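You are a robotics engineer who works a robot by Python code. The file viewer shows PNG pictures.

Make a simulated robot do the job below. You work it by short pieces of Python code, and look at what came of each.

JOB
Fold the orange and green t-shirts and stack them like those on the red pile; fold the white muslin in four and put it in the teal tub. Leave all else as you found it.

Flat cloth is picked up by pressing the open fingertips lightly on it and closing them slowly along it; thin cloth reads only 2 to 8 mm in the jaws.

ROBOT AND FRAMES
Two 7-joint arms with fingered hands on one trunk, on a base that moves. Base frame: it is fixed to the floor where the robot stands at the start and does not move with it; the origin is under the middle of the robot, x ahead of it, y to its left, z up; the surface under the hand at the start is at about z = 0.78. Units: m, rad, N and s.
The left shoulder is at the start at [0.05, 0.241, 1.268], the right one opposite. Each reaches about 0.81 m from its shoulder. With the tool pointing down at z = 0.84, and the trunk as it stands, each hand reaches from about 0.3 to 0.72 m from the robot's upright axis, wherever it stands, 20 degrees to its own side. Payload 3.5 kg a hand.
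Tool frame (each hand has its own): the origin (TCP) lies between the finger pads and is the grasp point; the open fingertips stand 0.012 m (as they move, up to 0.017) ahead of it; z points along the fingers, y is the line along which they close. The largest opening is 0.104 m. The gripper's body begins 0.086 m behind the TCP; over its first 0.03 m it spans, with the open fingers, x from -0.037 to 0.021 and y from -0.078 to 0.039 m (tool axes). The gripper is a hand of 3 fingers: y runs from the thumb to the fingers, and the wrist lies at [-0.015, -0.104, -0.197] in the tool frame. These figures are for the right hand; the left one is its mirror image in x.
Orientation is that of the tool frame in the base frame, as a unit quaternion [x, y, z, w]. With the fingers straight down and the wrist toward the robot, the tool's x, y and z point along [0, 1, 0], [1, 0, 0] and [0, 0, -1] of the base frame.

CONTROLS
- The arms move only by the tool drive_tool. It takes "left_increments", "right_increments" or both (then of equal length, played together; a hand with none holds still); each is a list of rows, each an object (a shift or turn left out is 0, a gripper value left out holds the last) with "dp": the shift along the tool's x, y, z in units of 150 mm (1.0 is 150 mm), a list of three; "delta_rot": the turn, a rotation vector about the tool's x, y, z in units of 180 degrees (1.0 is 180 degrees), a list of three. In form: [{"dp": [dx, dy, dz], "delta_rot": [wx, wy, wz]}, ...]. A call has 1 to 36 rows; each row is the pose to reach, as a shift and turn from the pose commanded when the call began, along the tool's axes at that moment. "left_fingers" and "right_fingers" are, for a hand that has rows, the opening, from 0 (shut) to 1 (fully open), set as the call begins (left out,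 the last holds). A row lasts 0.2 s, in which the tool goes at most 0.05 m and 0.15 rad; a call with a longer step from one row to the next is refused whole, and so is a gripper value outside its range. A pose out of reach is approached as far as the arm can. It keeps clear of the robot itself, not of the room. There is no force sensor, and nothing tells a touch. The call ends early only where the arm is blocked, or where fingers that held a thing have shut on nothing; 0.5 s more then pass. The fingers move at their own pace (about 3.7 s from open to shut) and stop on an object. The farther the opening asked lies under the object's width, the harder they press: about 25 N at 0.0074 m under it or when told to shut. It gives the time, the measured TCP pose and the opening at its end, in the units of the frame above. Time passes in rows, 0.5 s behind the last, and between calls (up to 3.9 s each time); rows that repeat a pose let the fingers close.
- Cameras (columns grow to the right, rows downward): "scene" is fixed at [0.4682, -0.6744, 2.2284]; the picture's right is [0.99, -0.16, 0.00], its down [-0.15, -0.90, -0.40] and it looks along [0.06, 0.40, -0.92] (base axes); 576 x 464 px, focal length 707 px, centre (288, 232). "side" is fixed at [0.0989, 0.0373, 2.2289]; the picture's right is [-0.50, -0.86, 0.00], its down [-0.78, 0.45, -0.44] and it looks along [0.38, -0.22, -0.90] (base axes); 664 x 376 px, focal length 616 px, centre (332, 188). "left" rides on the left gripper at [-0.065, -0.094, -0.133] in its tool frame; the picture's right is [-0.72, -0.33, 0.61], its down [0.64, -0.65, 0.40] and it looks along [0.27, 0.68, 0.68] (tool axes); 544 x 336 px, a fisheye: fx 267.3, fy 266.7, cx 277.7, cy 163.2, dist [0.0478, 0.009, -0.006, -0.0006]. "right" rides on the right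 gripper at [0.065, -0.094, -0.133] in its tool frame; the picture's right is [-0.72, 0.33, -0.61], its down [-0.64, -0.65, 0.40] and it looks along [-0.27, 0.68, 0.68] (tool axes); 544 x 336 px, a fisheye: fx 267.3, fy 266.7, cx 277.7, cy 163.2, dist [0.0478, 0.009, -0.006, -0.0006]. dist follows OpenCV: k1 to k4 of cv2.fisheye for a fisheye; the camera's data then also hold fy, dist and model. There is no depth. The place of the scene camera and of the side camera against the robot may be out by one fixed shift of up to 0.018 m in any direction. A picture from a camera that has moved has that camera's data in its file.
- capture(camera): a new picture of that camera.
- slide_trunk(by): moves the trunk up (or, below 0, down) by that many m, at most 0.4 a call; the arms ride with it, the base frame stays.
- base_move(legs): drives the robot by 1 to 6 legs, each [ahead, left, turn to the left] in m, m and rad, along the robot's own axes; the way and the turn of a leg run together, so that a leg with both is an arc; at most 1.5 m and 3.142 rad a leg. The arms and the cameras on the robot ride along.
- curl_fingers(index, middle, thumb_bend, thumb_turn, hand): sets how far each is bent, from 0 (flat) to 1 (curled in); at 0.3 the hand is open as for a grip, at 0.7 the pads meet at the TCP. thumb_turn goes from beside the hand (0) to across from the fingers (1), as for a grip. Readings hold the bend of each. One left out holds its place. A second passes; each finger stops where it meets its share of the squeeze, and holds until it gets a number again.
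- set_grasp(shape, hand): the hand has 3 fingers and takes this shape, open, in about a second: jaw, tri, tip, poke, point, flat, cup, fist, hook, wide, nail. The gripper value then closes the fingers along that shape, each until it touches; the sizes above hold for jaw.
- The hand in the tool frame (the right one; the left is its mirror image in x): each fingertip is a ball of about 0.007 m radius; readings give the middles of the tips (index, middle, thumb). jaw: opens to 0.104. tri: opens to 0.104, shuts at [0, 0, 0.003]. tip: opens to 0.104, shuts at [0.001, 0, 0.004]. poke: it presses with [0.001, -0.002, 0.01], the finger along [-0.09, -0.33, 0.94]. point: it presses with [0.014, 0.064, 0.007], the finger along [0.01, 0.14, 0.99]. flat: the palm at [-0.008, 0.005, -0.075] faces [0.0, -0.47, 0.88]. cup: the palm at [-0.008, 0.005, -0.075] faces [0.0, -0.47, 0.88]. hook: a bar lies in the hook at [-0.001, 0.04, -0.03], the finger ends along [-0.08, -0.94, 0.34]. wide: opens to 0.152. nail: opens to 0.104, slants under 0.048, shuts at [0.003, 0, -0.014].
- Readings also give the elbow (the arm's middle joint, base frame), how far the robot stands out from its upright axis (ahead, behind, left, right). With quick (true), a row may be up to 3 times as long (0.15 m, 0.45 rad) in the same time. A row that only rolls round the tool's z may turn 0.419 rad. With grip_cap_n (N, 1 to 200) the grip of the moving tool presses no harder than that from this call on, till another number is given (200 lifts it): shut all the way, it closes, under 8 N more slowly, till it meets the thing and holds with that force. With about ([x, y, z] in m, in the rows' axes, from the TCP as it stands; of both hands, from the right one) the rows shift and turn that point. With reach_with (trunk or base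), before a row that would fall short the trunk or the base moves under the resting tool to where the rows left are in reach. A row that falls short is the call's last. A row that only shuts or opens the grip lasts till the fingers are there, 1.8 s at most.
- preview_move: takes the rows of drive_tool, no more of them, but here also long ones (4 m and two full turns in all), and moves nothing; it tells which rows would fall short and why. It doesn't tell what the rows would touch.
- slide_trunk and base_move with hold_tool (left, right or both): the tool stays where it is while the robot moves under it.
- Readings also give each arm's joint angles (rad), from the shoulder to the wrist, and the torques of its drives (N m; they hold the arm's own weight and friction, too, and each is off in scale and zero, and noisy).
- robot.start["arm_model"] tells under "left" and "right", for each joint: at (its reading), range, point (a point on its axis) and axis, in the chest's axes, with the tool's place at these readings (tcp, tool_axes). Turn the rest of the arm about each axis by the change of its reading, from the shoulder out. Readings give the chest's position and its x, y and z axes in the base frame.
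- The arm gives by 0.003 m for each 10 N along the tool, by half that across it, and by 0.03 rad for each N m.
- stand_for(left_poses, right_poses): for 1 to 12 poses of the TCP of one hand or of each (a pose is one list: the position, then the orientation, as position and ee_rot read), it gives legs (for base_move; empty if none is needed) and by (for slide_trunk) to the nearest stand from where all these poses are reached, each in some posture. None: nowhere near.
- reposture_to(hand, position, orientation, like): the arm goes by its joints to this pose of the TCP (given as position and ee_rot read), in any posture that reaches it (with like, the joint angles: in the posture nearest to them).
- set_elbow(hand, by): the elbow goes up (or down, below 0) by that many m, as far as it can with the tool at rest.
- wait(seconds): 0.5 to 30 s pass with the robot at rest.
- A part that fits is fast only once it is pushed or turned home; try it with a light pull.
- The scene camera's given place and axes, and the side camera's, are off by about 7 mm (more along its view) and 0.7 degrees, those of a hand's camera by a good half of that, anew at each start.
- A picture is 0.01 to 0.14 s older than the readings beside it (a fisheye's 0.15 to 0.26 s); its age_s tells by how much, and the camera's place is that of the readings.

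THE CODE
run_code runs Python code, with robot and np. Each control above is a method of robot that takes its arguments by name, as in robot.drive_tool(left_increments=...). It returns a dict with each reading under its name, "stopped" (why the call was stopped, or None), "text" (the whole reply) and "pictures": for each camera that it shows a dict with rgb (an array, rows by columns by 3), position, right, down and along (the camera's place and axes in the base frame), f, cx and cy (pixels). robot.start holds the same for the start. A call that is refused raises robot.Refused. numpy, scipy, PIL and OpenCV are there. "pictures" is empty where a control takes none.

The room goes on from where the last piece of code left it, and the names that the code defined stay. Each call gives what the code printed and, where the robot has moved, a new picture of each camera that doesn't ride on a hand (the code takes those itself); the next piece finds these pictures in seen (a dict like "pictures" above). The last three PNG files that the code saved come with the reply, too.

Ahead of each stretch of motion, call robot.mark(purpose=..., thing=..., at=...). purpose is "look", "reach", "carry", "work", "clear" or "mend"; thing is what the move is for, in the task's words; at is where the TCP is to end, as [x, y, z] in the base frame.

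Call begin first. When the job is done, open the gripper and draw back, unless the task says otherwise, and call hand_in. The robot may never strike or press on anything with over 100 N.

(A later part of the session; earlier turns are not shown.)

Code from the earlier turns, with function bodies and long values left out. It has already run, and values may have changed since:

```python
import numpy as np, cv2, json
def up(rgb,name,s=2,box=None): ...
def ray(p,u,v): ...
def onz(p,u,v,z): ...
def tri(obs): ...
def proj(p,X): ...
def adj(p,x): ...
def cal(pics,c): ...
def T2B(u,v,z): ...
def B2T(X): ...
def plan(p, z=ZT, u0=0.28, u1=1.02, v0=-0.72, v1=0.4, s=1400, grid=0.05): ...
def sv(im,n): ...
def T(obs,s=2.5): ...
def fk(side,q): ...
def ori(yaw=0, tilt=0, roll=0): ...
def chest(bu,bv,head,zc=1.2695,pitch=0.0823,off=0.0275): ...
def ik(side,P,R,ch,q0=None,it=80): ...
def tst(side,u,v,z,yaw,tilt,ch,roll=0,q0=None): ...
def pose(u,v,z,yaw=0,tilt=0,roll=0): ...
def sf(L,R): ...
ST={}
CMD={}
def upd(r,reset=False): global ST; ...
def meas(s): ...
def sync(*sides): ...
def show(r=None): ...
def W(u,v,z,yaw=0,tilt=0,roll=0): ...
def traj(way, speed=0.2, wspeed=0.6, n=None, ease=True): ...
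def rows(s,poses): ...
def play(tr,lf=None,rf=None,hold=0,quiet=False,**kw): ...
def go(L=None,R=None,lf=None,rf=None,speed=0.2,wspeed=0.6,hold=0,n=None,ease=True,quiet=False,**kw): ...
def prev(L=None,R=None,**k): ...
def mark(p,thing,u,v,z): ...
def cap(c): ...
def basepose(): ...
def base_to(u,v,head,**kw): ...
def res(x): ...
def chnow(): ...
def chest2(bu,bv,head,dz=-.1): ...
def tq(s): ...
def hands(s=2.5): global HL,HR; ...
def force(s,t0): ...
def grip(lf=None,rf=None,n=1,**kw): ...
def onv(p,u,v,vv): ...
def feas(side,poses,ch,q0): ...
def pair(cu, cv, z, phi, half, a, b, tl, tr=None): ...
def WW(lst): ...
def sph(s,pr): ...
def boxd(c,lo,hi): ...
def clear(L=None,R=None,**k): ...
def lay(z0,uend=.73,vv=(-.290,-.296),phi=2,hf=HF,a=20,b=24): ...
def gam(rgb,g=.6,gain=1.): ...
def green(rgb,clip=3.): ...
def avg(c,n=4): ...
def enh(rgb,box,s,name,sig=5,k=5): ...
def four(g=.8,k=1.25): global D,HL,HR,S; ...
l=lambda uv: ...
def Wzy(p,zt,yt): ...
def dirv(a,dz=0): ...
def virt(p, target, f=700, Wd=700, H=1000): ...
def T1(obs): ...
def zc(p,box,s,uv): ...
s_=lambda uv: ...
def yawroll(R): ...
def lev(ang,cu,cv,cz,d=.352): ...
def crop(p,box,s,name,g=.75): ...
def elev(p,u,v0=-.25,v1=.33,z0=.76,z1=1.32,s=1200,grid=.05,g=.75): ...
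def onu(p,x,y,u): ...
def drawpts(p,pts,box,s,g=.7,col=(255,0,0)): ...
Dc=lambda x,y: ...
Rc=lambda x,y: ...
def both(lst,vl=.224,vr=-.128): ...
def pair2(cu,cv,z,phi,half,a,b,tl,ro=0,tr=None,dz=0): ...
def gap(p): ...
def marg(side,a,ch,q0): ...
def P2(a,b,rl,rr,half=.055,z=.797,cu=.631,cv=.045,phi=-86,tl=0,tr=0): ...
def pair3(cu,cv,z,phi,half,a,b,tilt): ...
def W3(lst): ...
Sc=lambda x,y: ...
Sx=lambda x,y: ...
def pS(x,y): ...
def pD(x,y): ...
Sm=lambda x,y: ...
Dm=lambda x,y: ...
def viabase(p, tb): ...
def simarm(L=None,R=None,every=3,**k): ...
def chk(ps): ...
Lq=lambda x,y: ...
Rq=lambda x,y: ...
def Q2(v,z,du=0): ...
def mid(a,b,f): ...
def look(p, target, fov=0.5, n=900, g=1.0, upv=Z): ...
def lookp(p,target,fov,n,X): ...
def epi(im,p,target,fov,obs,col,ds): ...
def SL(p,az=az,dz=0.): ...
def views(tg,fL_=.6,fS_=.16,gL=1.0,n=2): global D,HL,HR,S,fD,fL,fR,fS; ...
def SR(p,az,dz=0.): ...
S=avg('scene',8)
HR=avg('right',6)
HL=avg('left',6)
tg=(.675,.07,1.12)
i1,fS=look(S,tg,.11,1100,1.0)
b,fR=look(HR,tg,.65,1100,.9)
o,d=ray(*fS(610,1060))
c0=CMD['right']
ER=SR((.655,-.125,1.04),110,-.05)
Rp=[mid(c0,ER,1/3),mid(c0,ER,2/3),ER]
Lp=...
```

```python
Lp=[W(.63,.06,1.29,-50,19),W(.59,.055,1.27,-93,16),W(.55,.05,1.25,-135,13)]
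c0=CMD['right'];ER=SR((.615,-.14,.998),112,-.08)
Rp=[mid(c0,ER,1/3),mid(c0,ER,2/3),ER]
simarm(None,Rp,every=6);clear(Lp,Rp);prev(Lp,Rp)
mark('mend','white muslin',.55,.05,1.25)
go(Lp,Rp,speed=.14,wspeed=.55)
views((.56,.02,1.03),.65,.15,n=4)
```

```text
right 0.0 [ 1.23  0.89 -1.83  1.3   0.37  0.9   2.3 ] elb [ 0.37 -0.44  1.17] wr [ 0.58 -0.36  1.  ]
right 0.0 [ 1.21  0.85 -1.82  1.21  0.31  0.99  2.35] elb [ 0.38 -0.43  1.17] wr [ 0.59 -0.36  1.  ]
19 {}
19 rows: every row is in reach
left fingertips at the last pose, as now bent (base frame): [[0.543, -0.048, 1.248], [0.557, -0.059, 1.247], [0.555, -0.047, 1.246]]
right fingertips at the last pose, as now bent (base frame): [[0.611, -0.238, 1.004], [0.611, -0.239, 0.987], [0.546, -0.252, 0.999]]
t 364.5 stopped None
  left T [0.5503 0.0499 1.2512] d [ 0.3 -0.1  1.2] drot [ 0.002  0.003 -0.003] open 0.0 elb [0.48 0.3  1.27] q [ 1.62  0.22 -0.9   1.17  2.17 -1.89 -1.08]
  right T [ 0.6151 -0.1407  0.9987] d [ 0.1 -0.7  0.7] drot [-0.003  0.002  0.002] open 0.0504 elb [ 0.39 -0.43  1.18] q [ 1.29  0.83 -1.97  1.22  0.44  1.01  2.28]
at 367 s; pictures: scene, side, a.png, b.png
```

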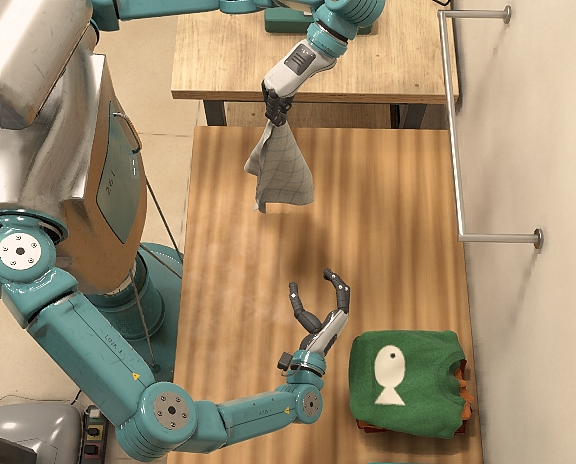

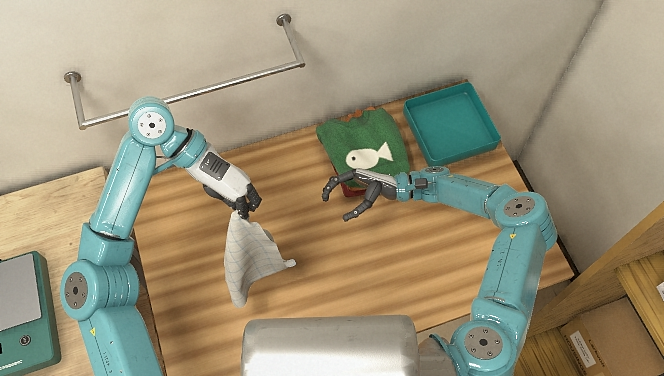

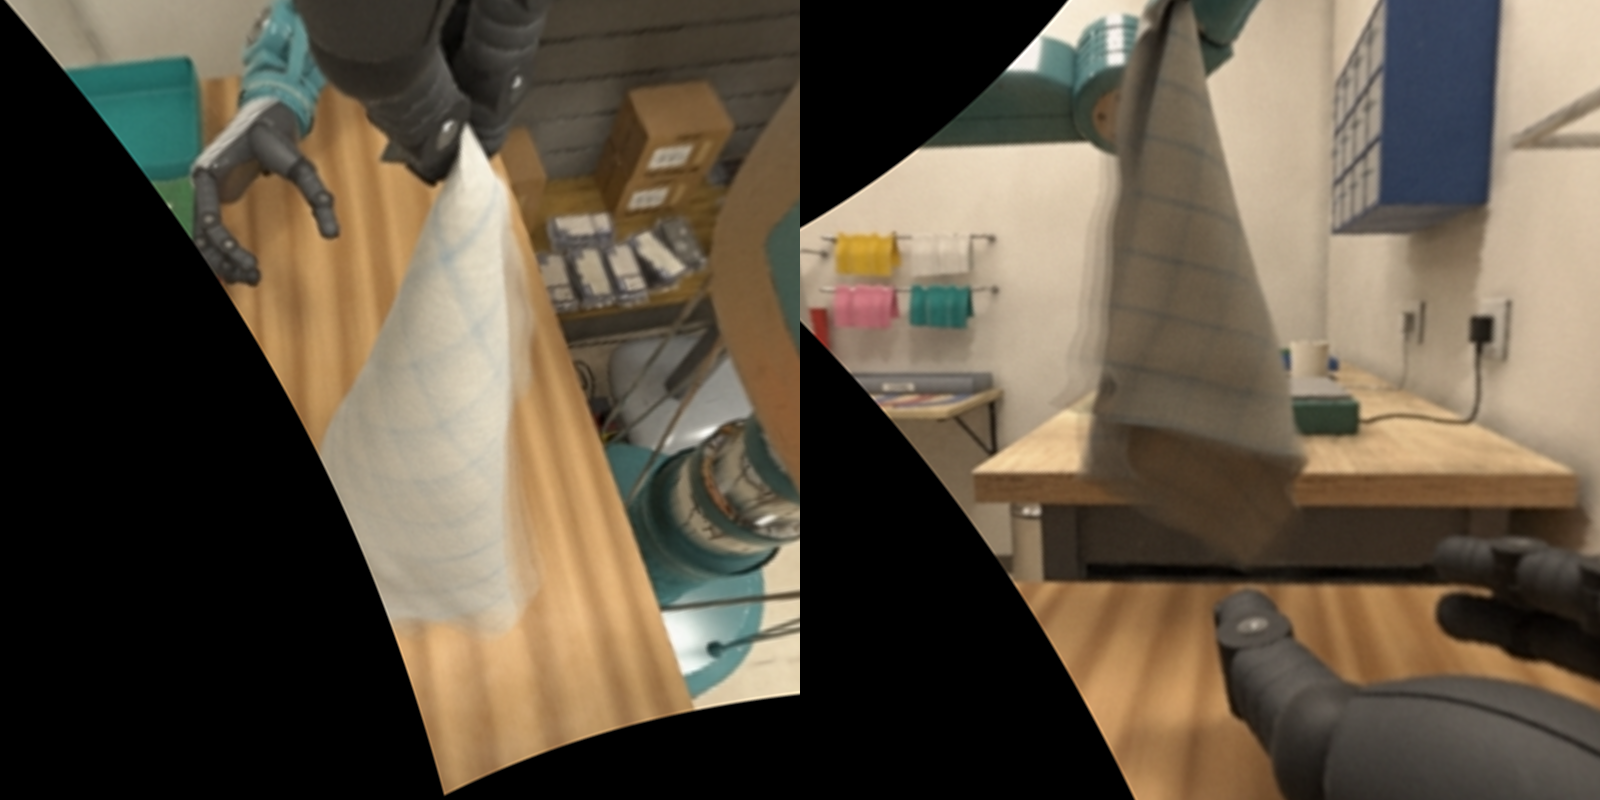

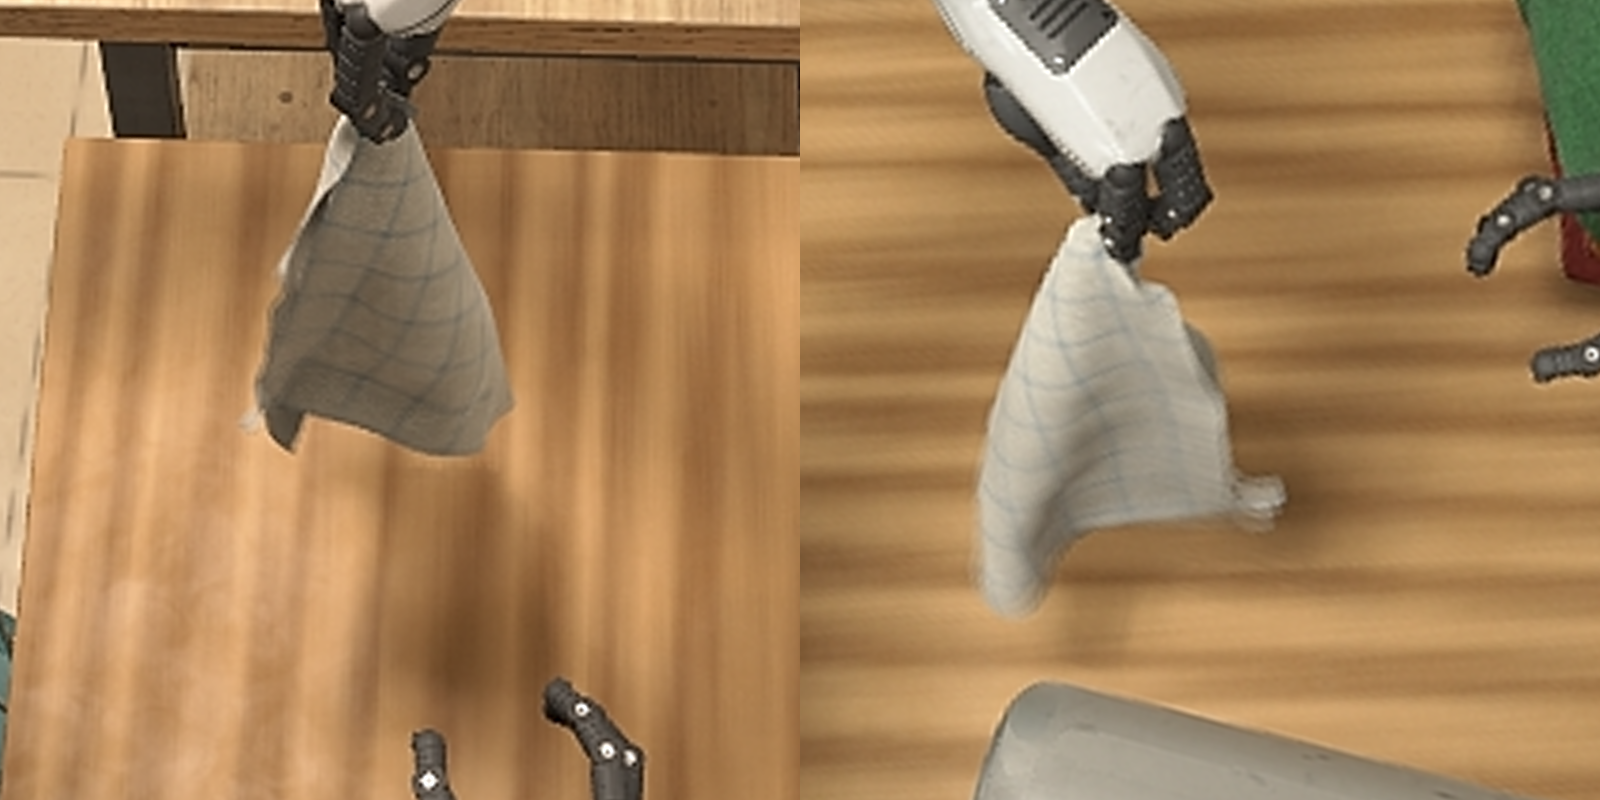

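```python
views((.54,.02,1.02),.4,.11,n=3,gL=.8)
b,fR=look(HR,(.53,.0,1.02),.4,1100,.7);sv(b,'c.png')
```

```text
at 372 s; pictures: a.png, b.png, c.png
```

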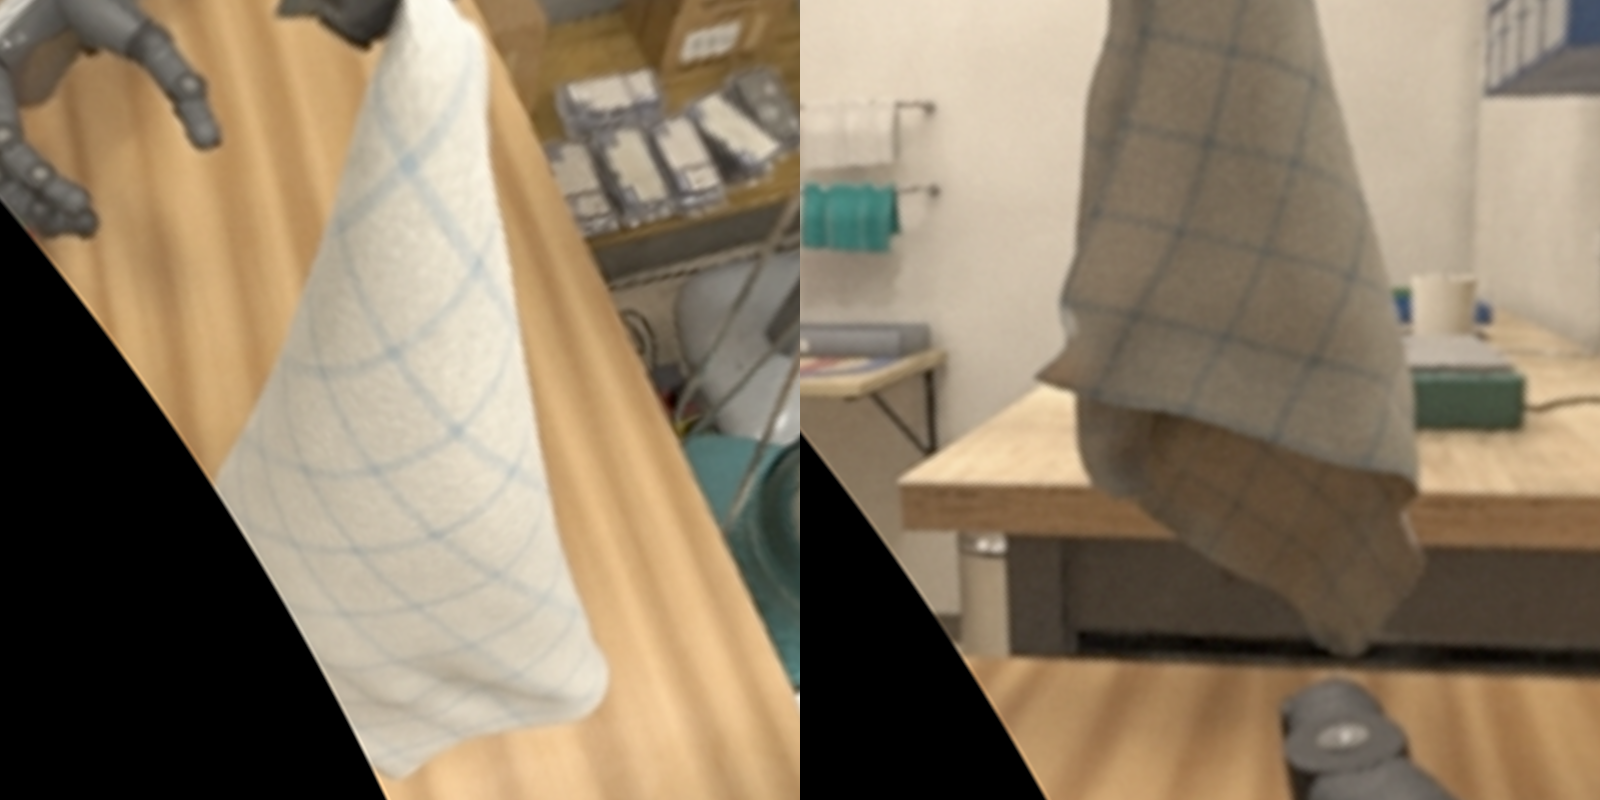

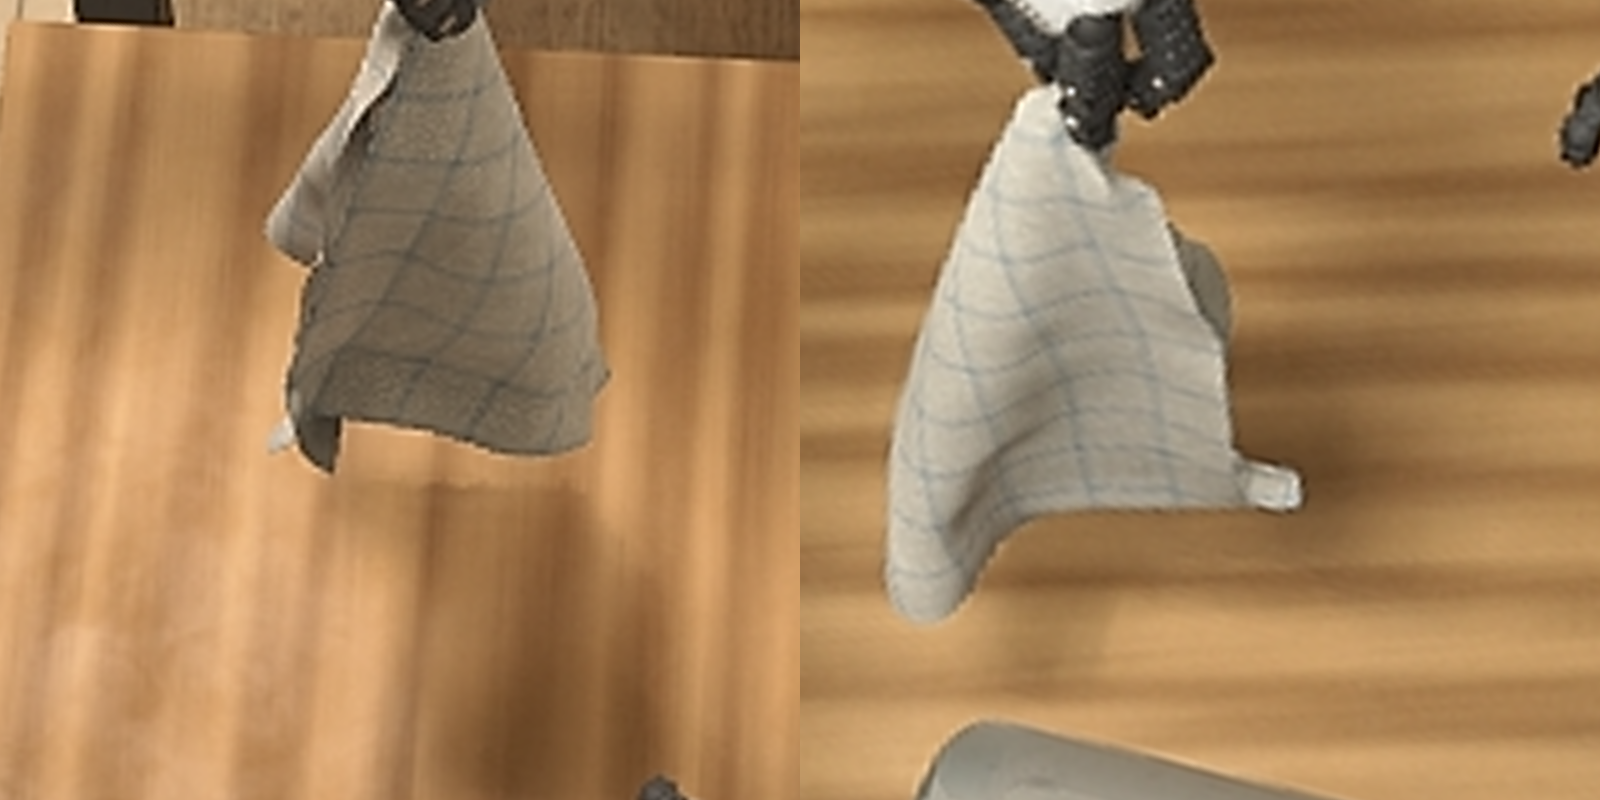

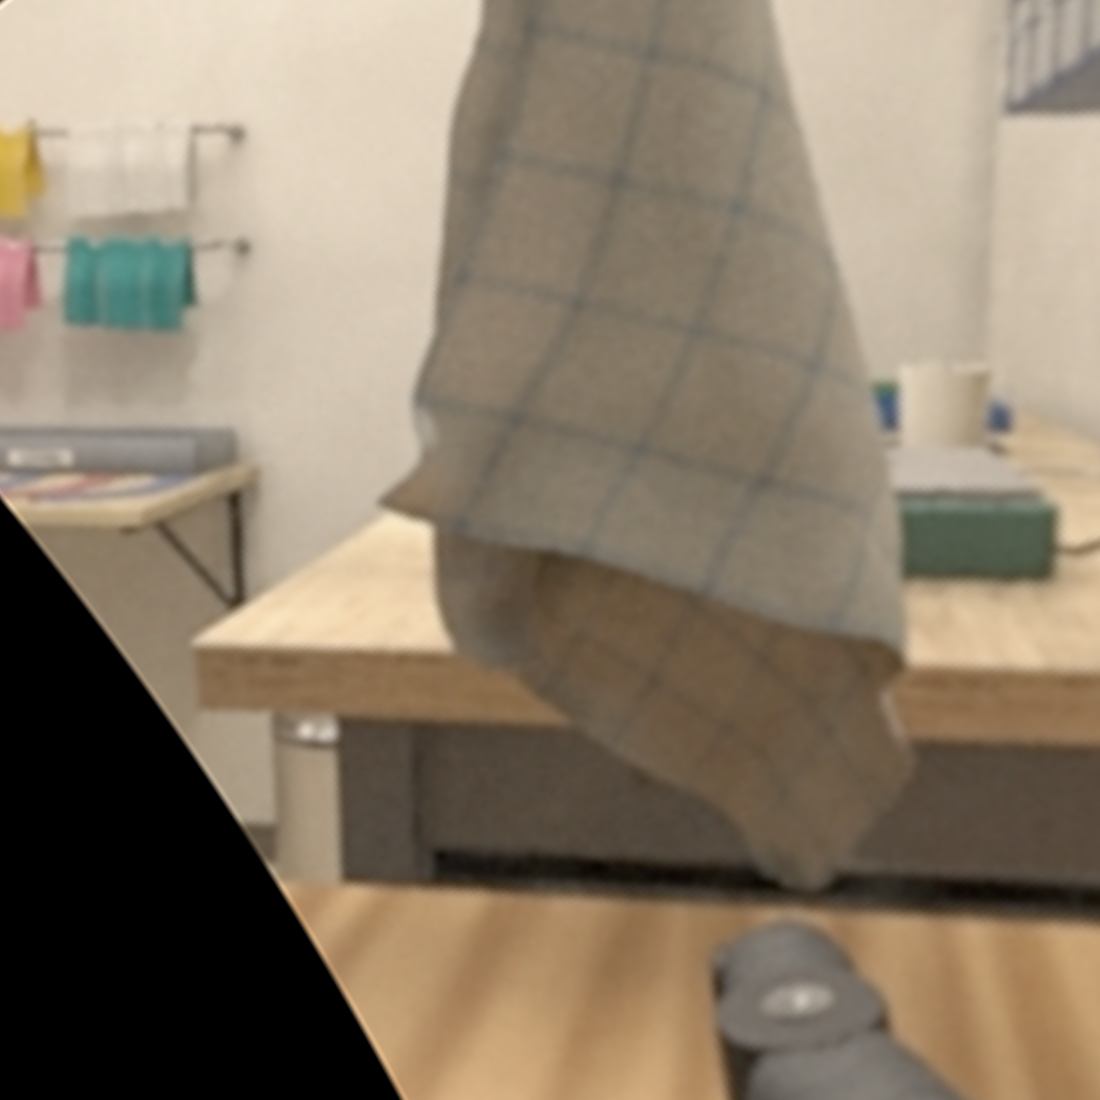

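```python
S=avg('scene',8);D=avg('side',8);HR=avg('right',8)
tg=(.52,-.005,1.0)
i1,fS=look(S,tg,.04,800,.9);i2,fD=look(D,tg,.04,800,1.2);sv(np.hstack([i1,i2]),'a.png')
b,fR=look(HR,tg,.25,900,.7);sv(b,'b.png')
```

```text
at 372 s; pictures: a.png, b.png
```

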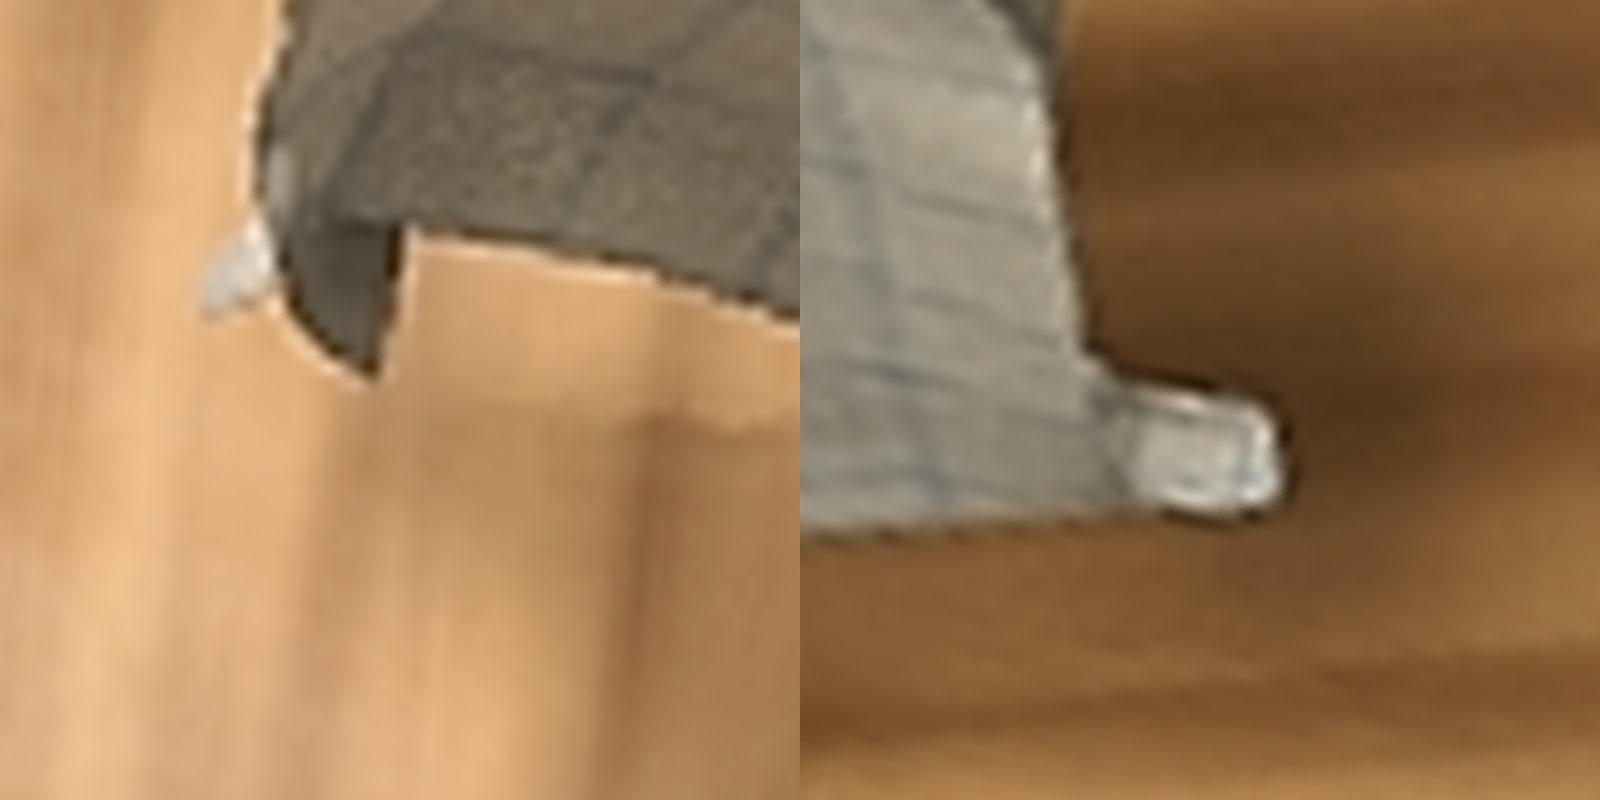

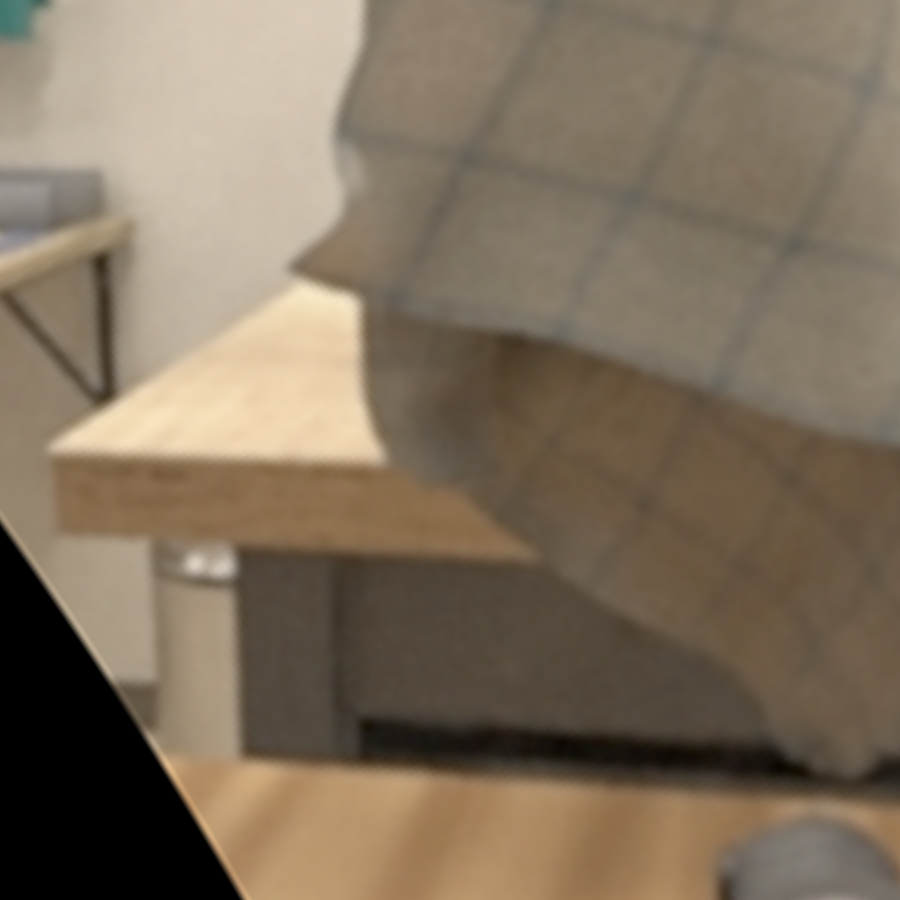

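```python
print('C',T1([fS(205,310),fR(290,267)]),T1([fS(205,310),fR(290,267),fD(325,480)]))
print('B',T1([fS(378,380),fD(480,470)]),T1([fS(378,380),fR(450,420)]),T1([fS(378,380),fR(450,420),fD(480,470)]))
ds=np.arange(.22,.34,.01)
i1,fS=look(S,tg,.04,800,.9);i2,fD=look(D,tg,.04,800,1.2)
for xy,col in [((290,267),(255,0,0)),((440,480),(0,0,255)),((455,405),(0,150,0)),((368,380),(200,0,200)),((400,305),(255,128,0))]:
    r=epi(i1,S,tg,.04,fR(*xy),col,ds);epi(i2,D,tg,.04,fR(*xy),col,ds);print(xy,r[[3,5,7]].round(3).tolist())
sv(np.hstack([i1,i2]),'a.png')
```

```text
C (array([ 0.4942, -0.0096,  1.0316]), array([0.0004, 0.0004])) (array([ 0.4952, -0.0003,  1.0286]), array([0.0071, 0.0042, 0.0087]))
B (array([ 0.5122, -0.0102,  1.007 ]), array([0.0064, 0.0064])) (array([ 0.5185, -0.0045,  1.005 ]), array([0.0015, 0.0015])) (array([ 0.5153, -0.0093,  1.0054]), array([0.0044, 0.0055, 0.0089]))
(290, 267) [[0.508, -0.061, 1.04], [0.503, -0.042, 1.037], [0.497, -0.023, 1.034]]
(440, 480) [[0.529, -0.063, 1.011], [0.526, -0.044, 1.006], [0.522, -0.025, 1.0]]
(455, 405) [[0.531, -0.06, 1.021], [0.527, -0.04, 1.016], [0.524, -0.021, 1.012]]
(368, 380) [[0.519, -0.061, 1.025], [0.514, -0.042, 1.02], [0.51, -0.023, 1.016]]
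(400, 305) [[0.523, -0.058, 1.035], [0.519, -0.039, 1.031], [0.515, -0.02, 1.028]]
at 372 s; pictures: a.png
```

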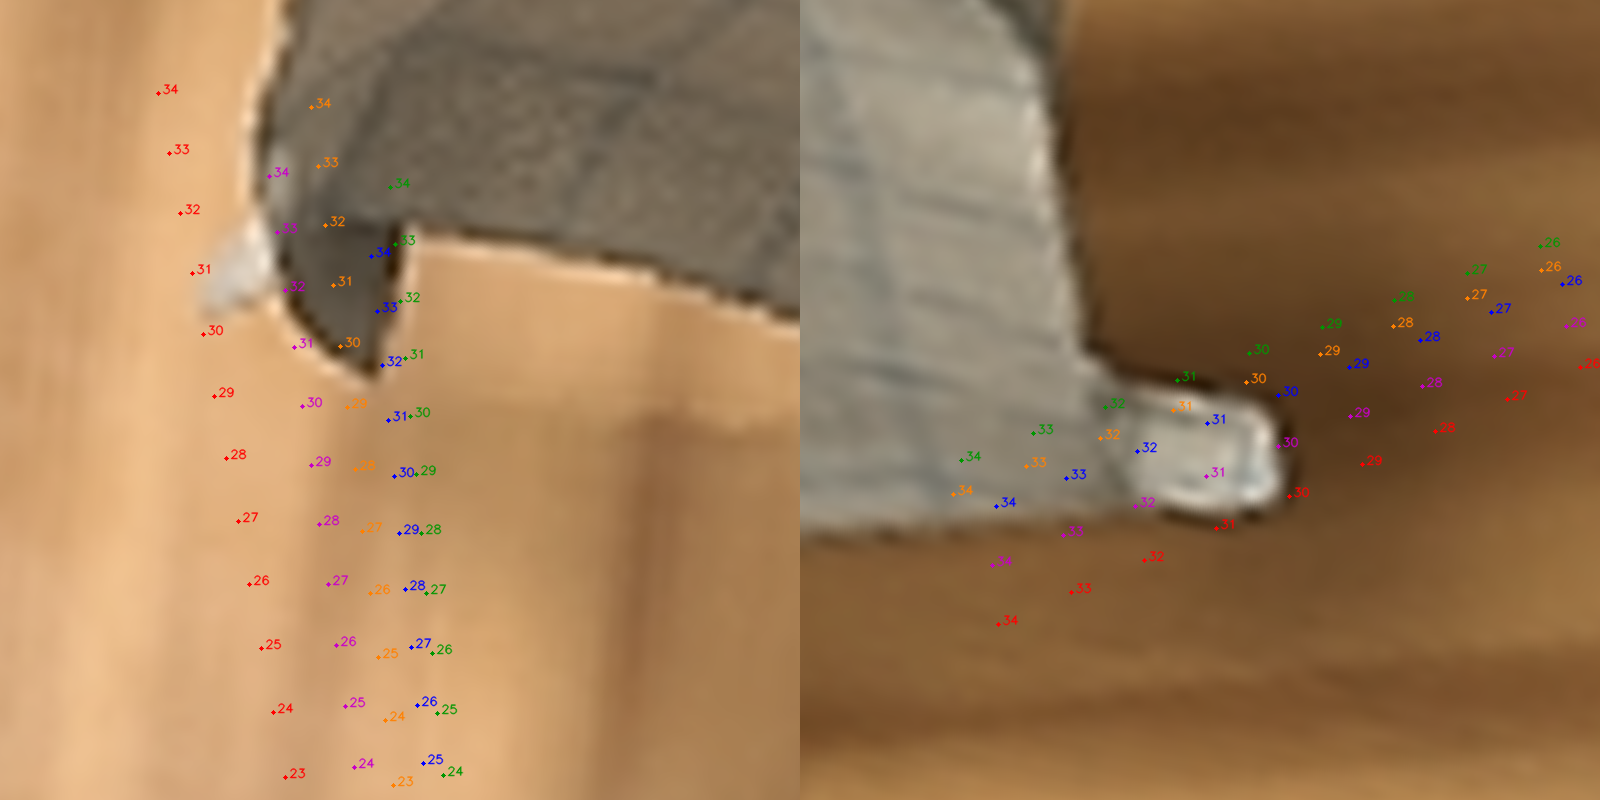

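```python
c0=CMD['right'];ER=SR((.517,-.062,.999),94,.06)
Rp=[(T2B(.555,-.115,.998),mid(c0,ER,.55)[1]),ER]
simarm(None,Rp,every=3);clear(None,Rp);prev(None,Rp)
mark('mend','white muslin',.512,.003,1.003)
go(None,Rp,rf=.33,speed=.12,wspeed=.5)
S=avg('scene',5);D=avg('side',5);HR=avg('right',8)
tg=(.515,-.005,1.01)
i1,fS=look(S,tg,.06,800,.9);i2,fD=look(D,tg,.06,800,1.1);sv(np.hstack([i1,i2]),'a.png')
b,fR=look(HR,tg,.45,1100,.9);sv(b,'b.png')
```

```text
right 0.0 [ 0.91  1.05 -1.63  1.73  0.62  0.65  1.91] elb [ 0.31 -0.47  1.15] wr [ 0.48 -0.32  0.98]
right 0.0 [ 0.63  1.   -1.4   1.9   0.87  0.5   1.54] elb [ 0.28 -0.46  1.11] wr [ 0.43 -0.26  0.97]
5 {}
5 rows: every row is in reach
right fingertips at the last pose, as now bent (base frame): [[0.531, -0.154, 1.006], [0.531, -0.153, 0.989], [0.464, -0.147, 1.0]]
t 373.7 stopped None
  left T [0.5496 0.05   1.2512] d [-0.4  0.   1.2] drot [ 0.002  0.003 -0.003] open 0.0 elb [0.48 0.3  1.27] q [ 1.61  0.22 -0.9   1.17  2.17 -1.89 -1.07]
  right T [ 0.517  -0.0621  1.0007] d [-0.  -0.1  1.7] drot [-0.005 -0.002  0.005] open 0.0353 elb [ 0.31 -0.46  1.13] q [ 0.82  1.02 -1.63  1.91  1.06  0.58  1.4 ]
at 374 s; pictures: scene, side, a.png, b.png
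```

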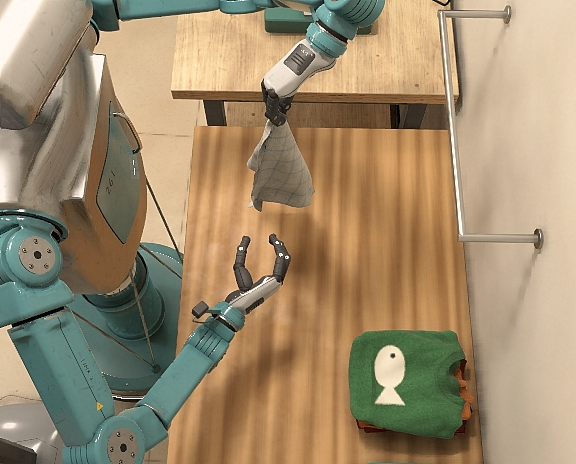

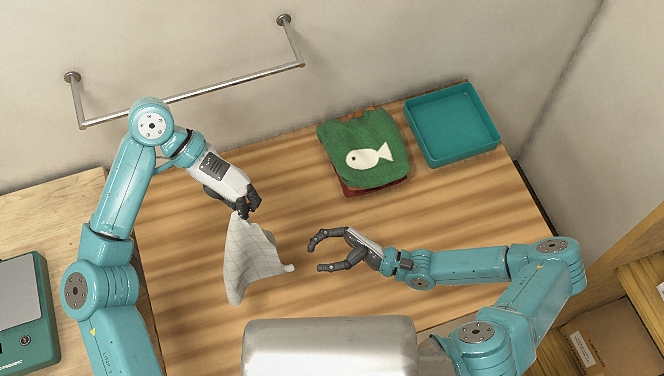

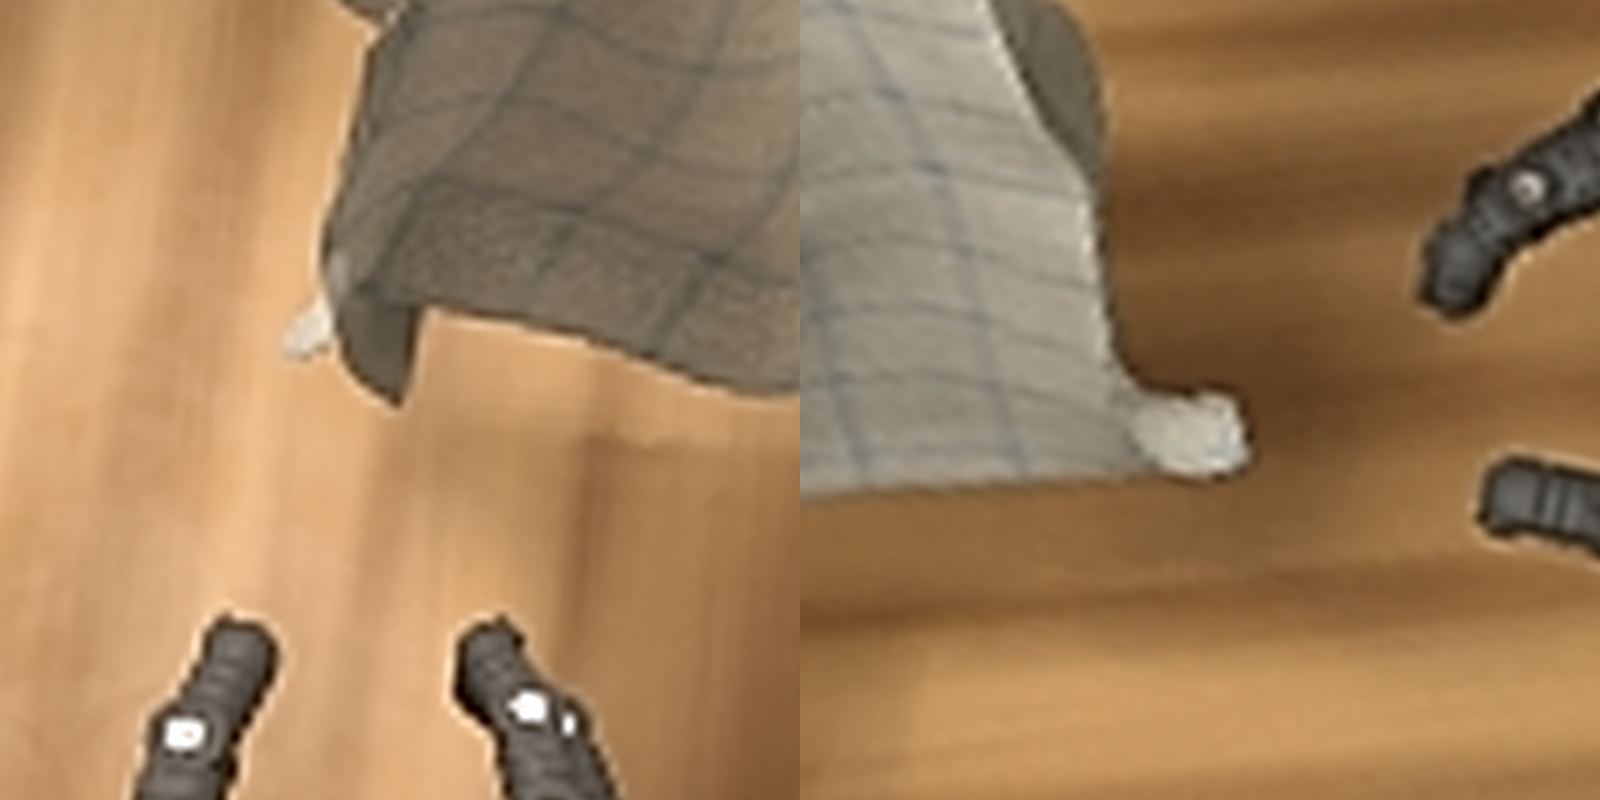

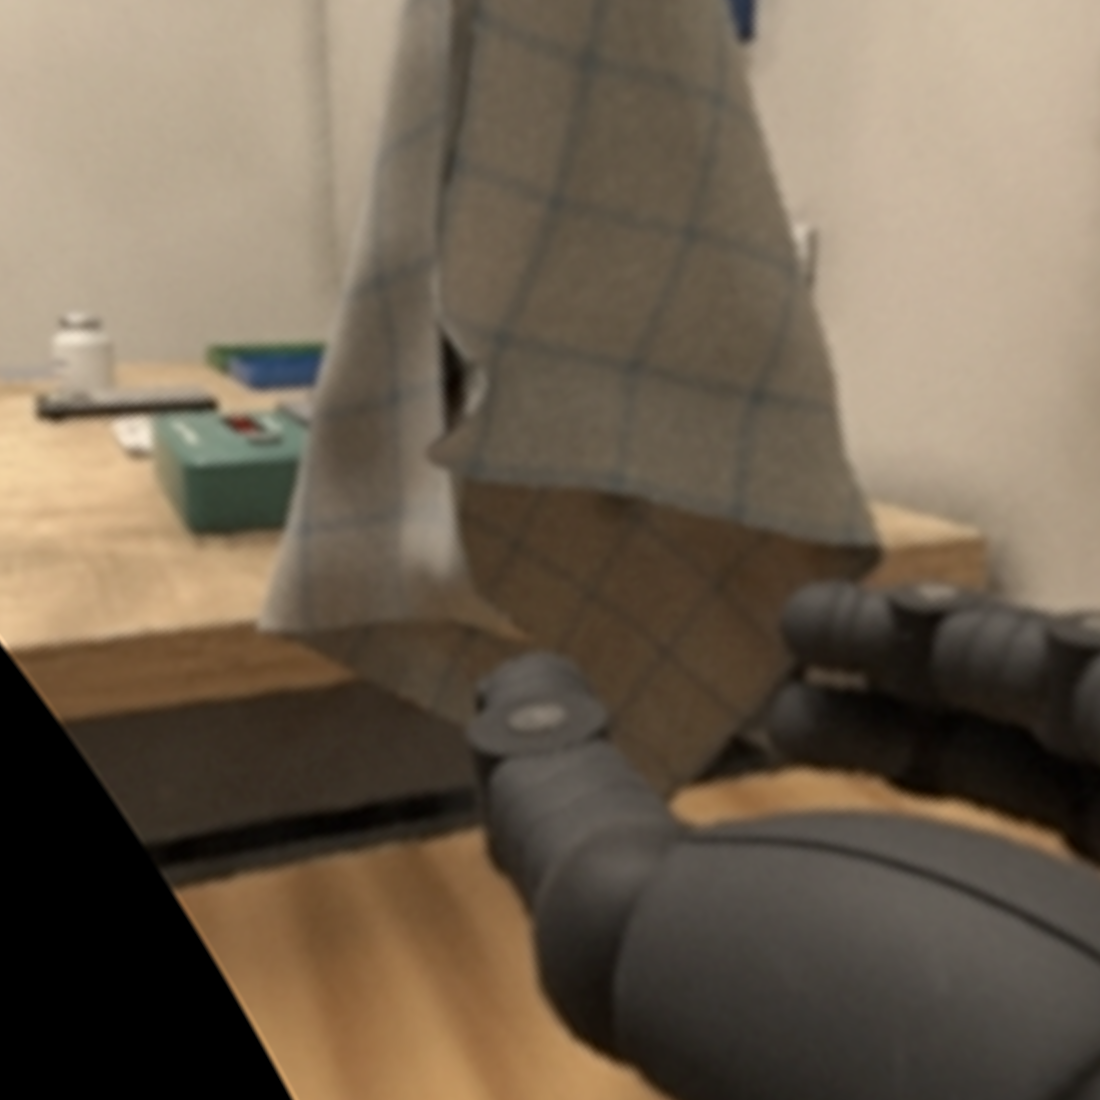

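```python
print('Btip',T1([fS(400,405),fR(530,637)]))
print('Ctip',T1([fS(284,355),fR(430,455)]))
ds=np.arange(.19,.29,.01)
i1,fS=look(S,tg,.04,900,.8)
for xy,col in [((530,637),(255,0,0)),((468,575),(0,0,255)),((455,490),(0,150,0)),((450,620),(200,0,200)),((480,478),(255,128,0)),((620,490),(0,200,200))]:
    r=epi(i1,S,tg,.04,fR(*xy),col,ds);print(xy,r[[1,3,5,7]].round(3).tolist())
sv(i1,'a.png')
tips=np.array(ST['right_fingertips']);print(tips,B2T(CMD['right'][0]+tips@CMD['right'][1].T).round(3))
print(lookp(S,tg,.04,900,CMD['right'][0]+tips@CMD['right'][1].T))
```

```text
Btip (array([0.5142, 0.0029, 0.9908]), array([0., 0.]))
Ctip (array([ 0.4919, -0.0069,  1.0294]), array([0.0002, 0.0002]))
(530, 637) [[0.5, -0.032, 1.003], [0.507, -0.015, 0.997], [0.514, 0.003, 0.991], [0.521, 0.021, 0.985]]
(468, 575) [[0.492, -0.026, 1.012], [0.498, -0.008, 1.007], [0.504, 0.01, 1.003], [0.51, 0.029, 0.998]]
(455, 490) [[0.491, -0.023, 1.026], [0.497, -0.004, 1.022], [0.503, 0.015, 1.019], [0.509, 0.033, 1.015]]
(450, 620) [[0.488, -0.027, 1.005], [0.494, -0.009, 1.0], [0.5, 0.009, 0.994], [0.506, 0.028, 0.988]]
(480, 478) [[0.495, -0.024, 1.028], [0.501, -0.005, 1.024], [0.508, 0.013, 1.021], [0.515, 0.032, 1.018]]
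(620, 490) [[0.516, -0.033, 1.026], [0.524, -0.015, 1.022], [0.533, 0.002, 1.019], [0.542, 0.02, 1.015]]
[[ 0.0061  0.0238  0.0037]
 [-0.0111  0.024   0.0042]
 [-0.0006 -0.0251  0.0029]] [[ 0.541 -0.057  1.005]
 [ 0.541 -0.055  0.988]
 [ 0.492 -0.061  0.999]]
[[615.8743 885.4403]
 [616.0994 930.5759]
 [201.981  894.9372]]
at 374 s; pictures: a.png
```

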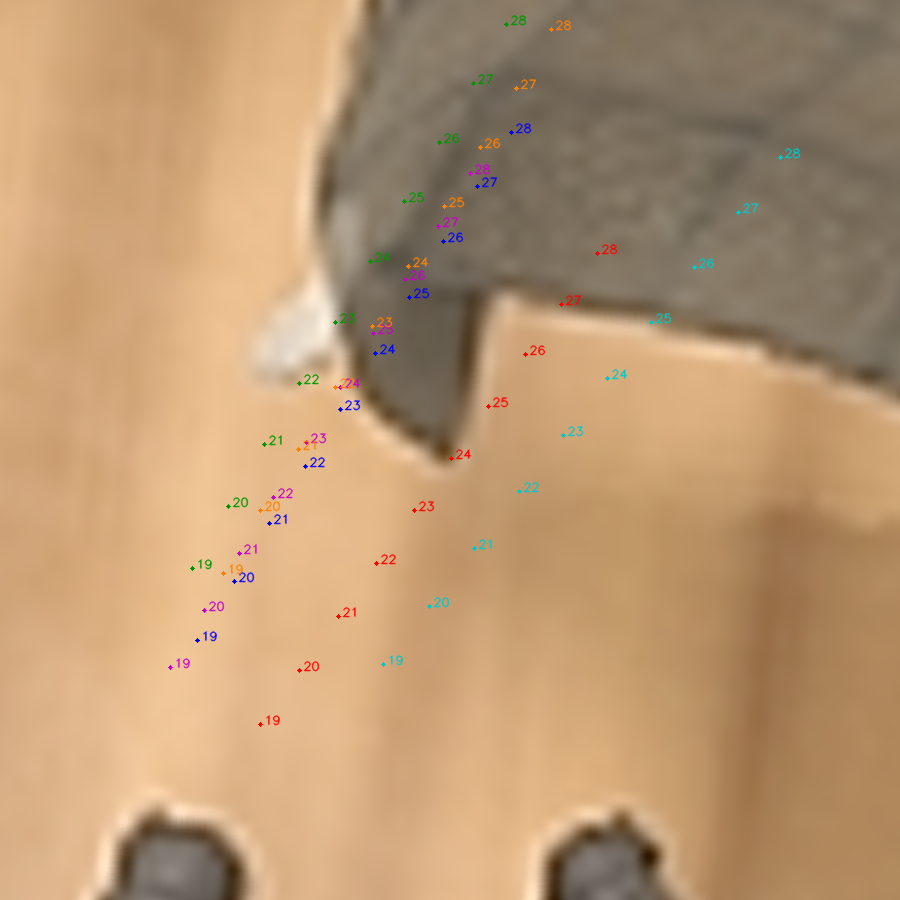

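```python
B1=(.506,.018,1.000)
mark('mend','white muslin',*B1)
go(None,[SR(B1,92,.08)],rf=.3,speed=.07,quiet=True)
HR1=cap('right')
grip(rf=0,grip_cap_n=12);print(ST['right_fingertips'])
S=avg('scene',3);D=avg('side',3);HR=avg('right',5)
tg=(.51,.01,1.01)
i1,fS=look(S,tg,.06,800,.9);i2,fD=look(D,tg,.06,800,1.1);sv(np.hstack([i1,i2]),'a.png')
b,fR=look(HR,tg,.45,800,.9);sv(np.hstack([look(HR1,tg,.45,800,.9)[0],b]),'b.png')
```

```text
t 378.6 stopped None
  left T [0.5496 0.0501 1.2512] d [-0.4  0.1  1.2] drot [ 0.002  0.003 -0.003] open 0.0 elb [0.48 0.3  1.27] q [ 1.61  0.22 -0.9   1.17  2.17 -1.89 -1.07]
  right T [0.5064 0.0173 1.0007] d [ 0.4 -0.7  0.7] drot [-0.002 -0.003  0.007] open 0.0 elb [ 0.31 -0.42  1.08] q [ 0.65  0.81 -1.48  1.94  1.36  0.47  0.97]
[[0.0053, 0.0022, 0.0038], [-0.0109, 0.0008, 0.0048], [-0.0005, -0.0094, 0.0035]]
at 380 s; pictures: scene, side, a.png, b.png
```

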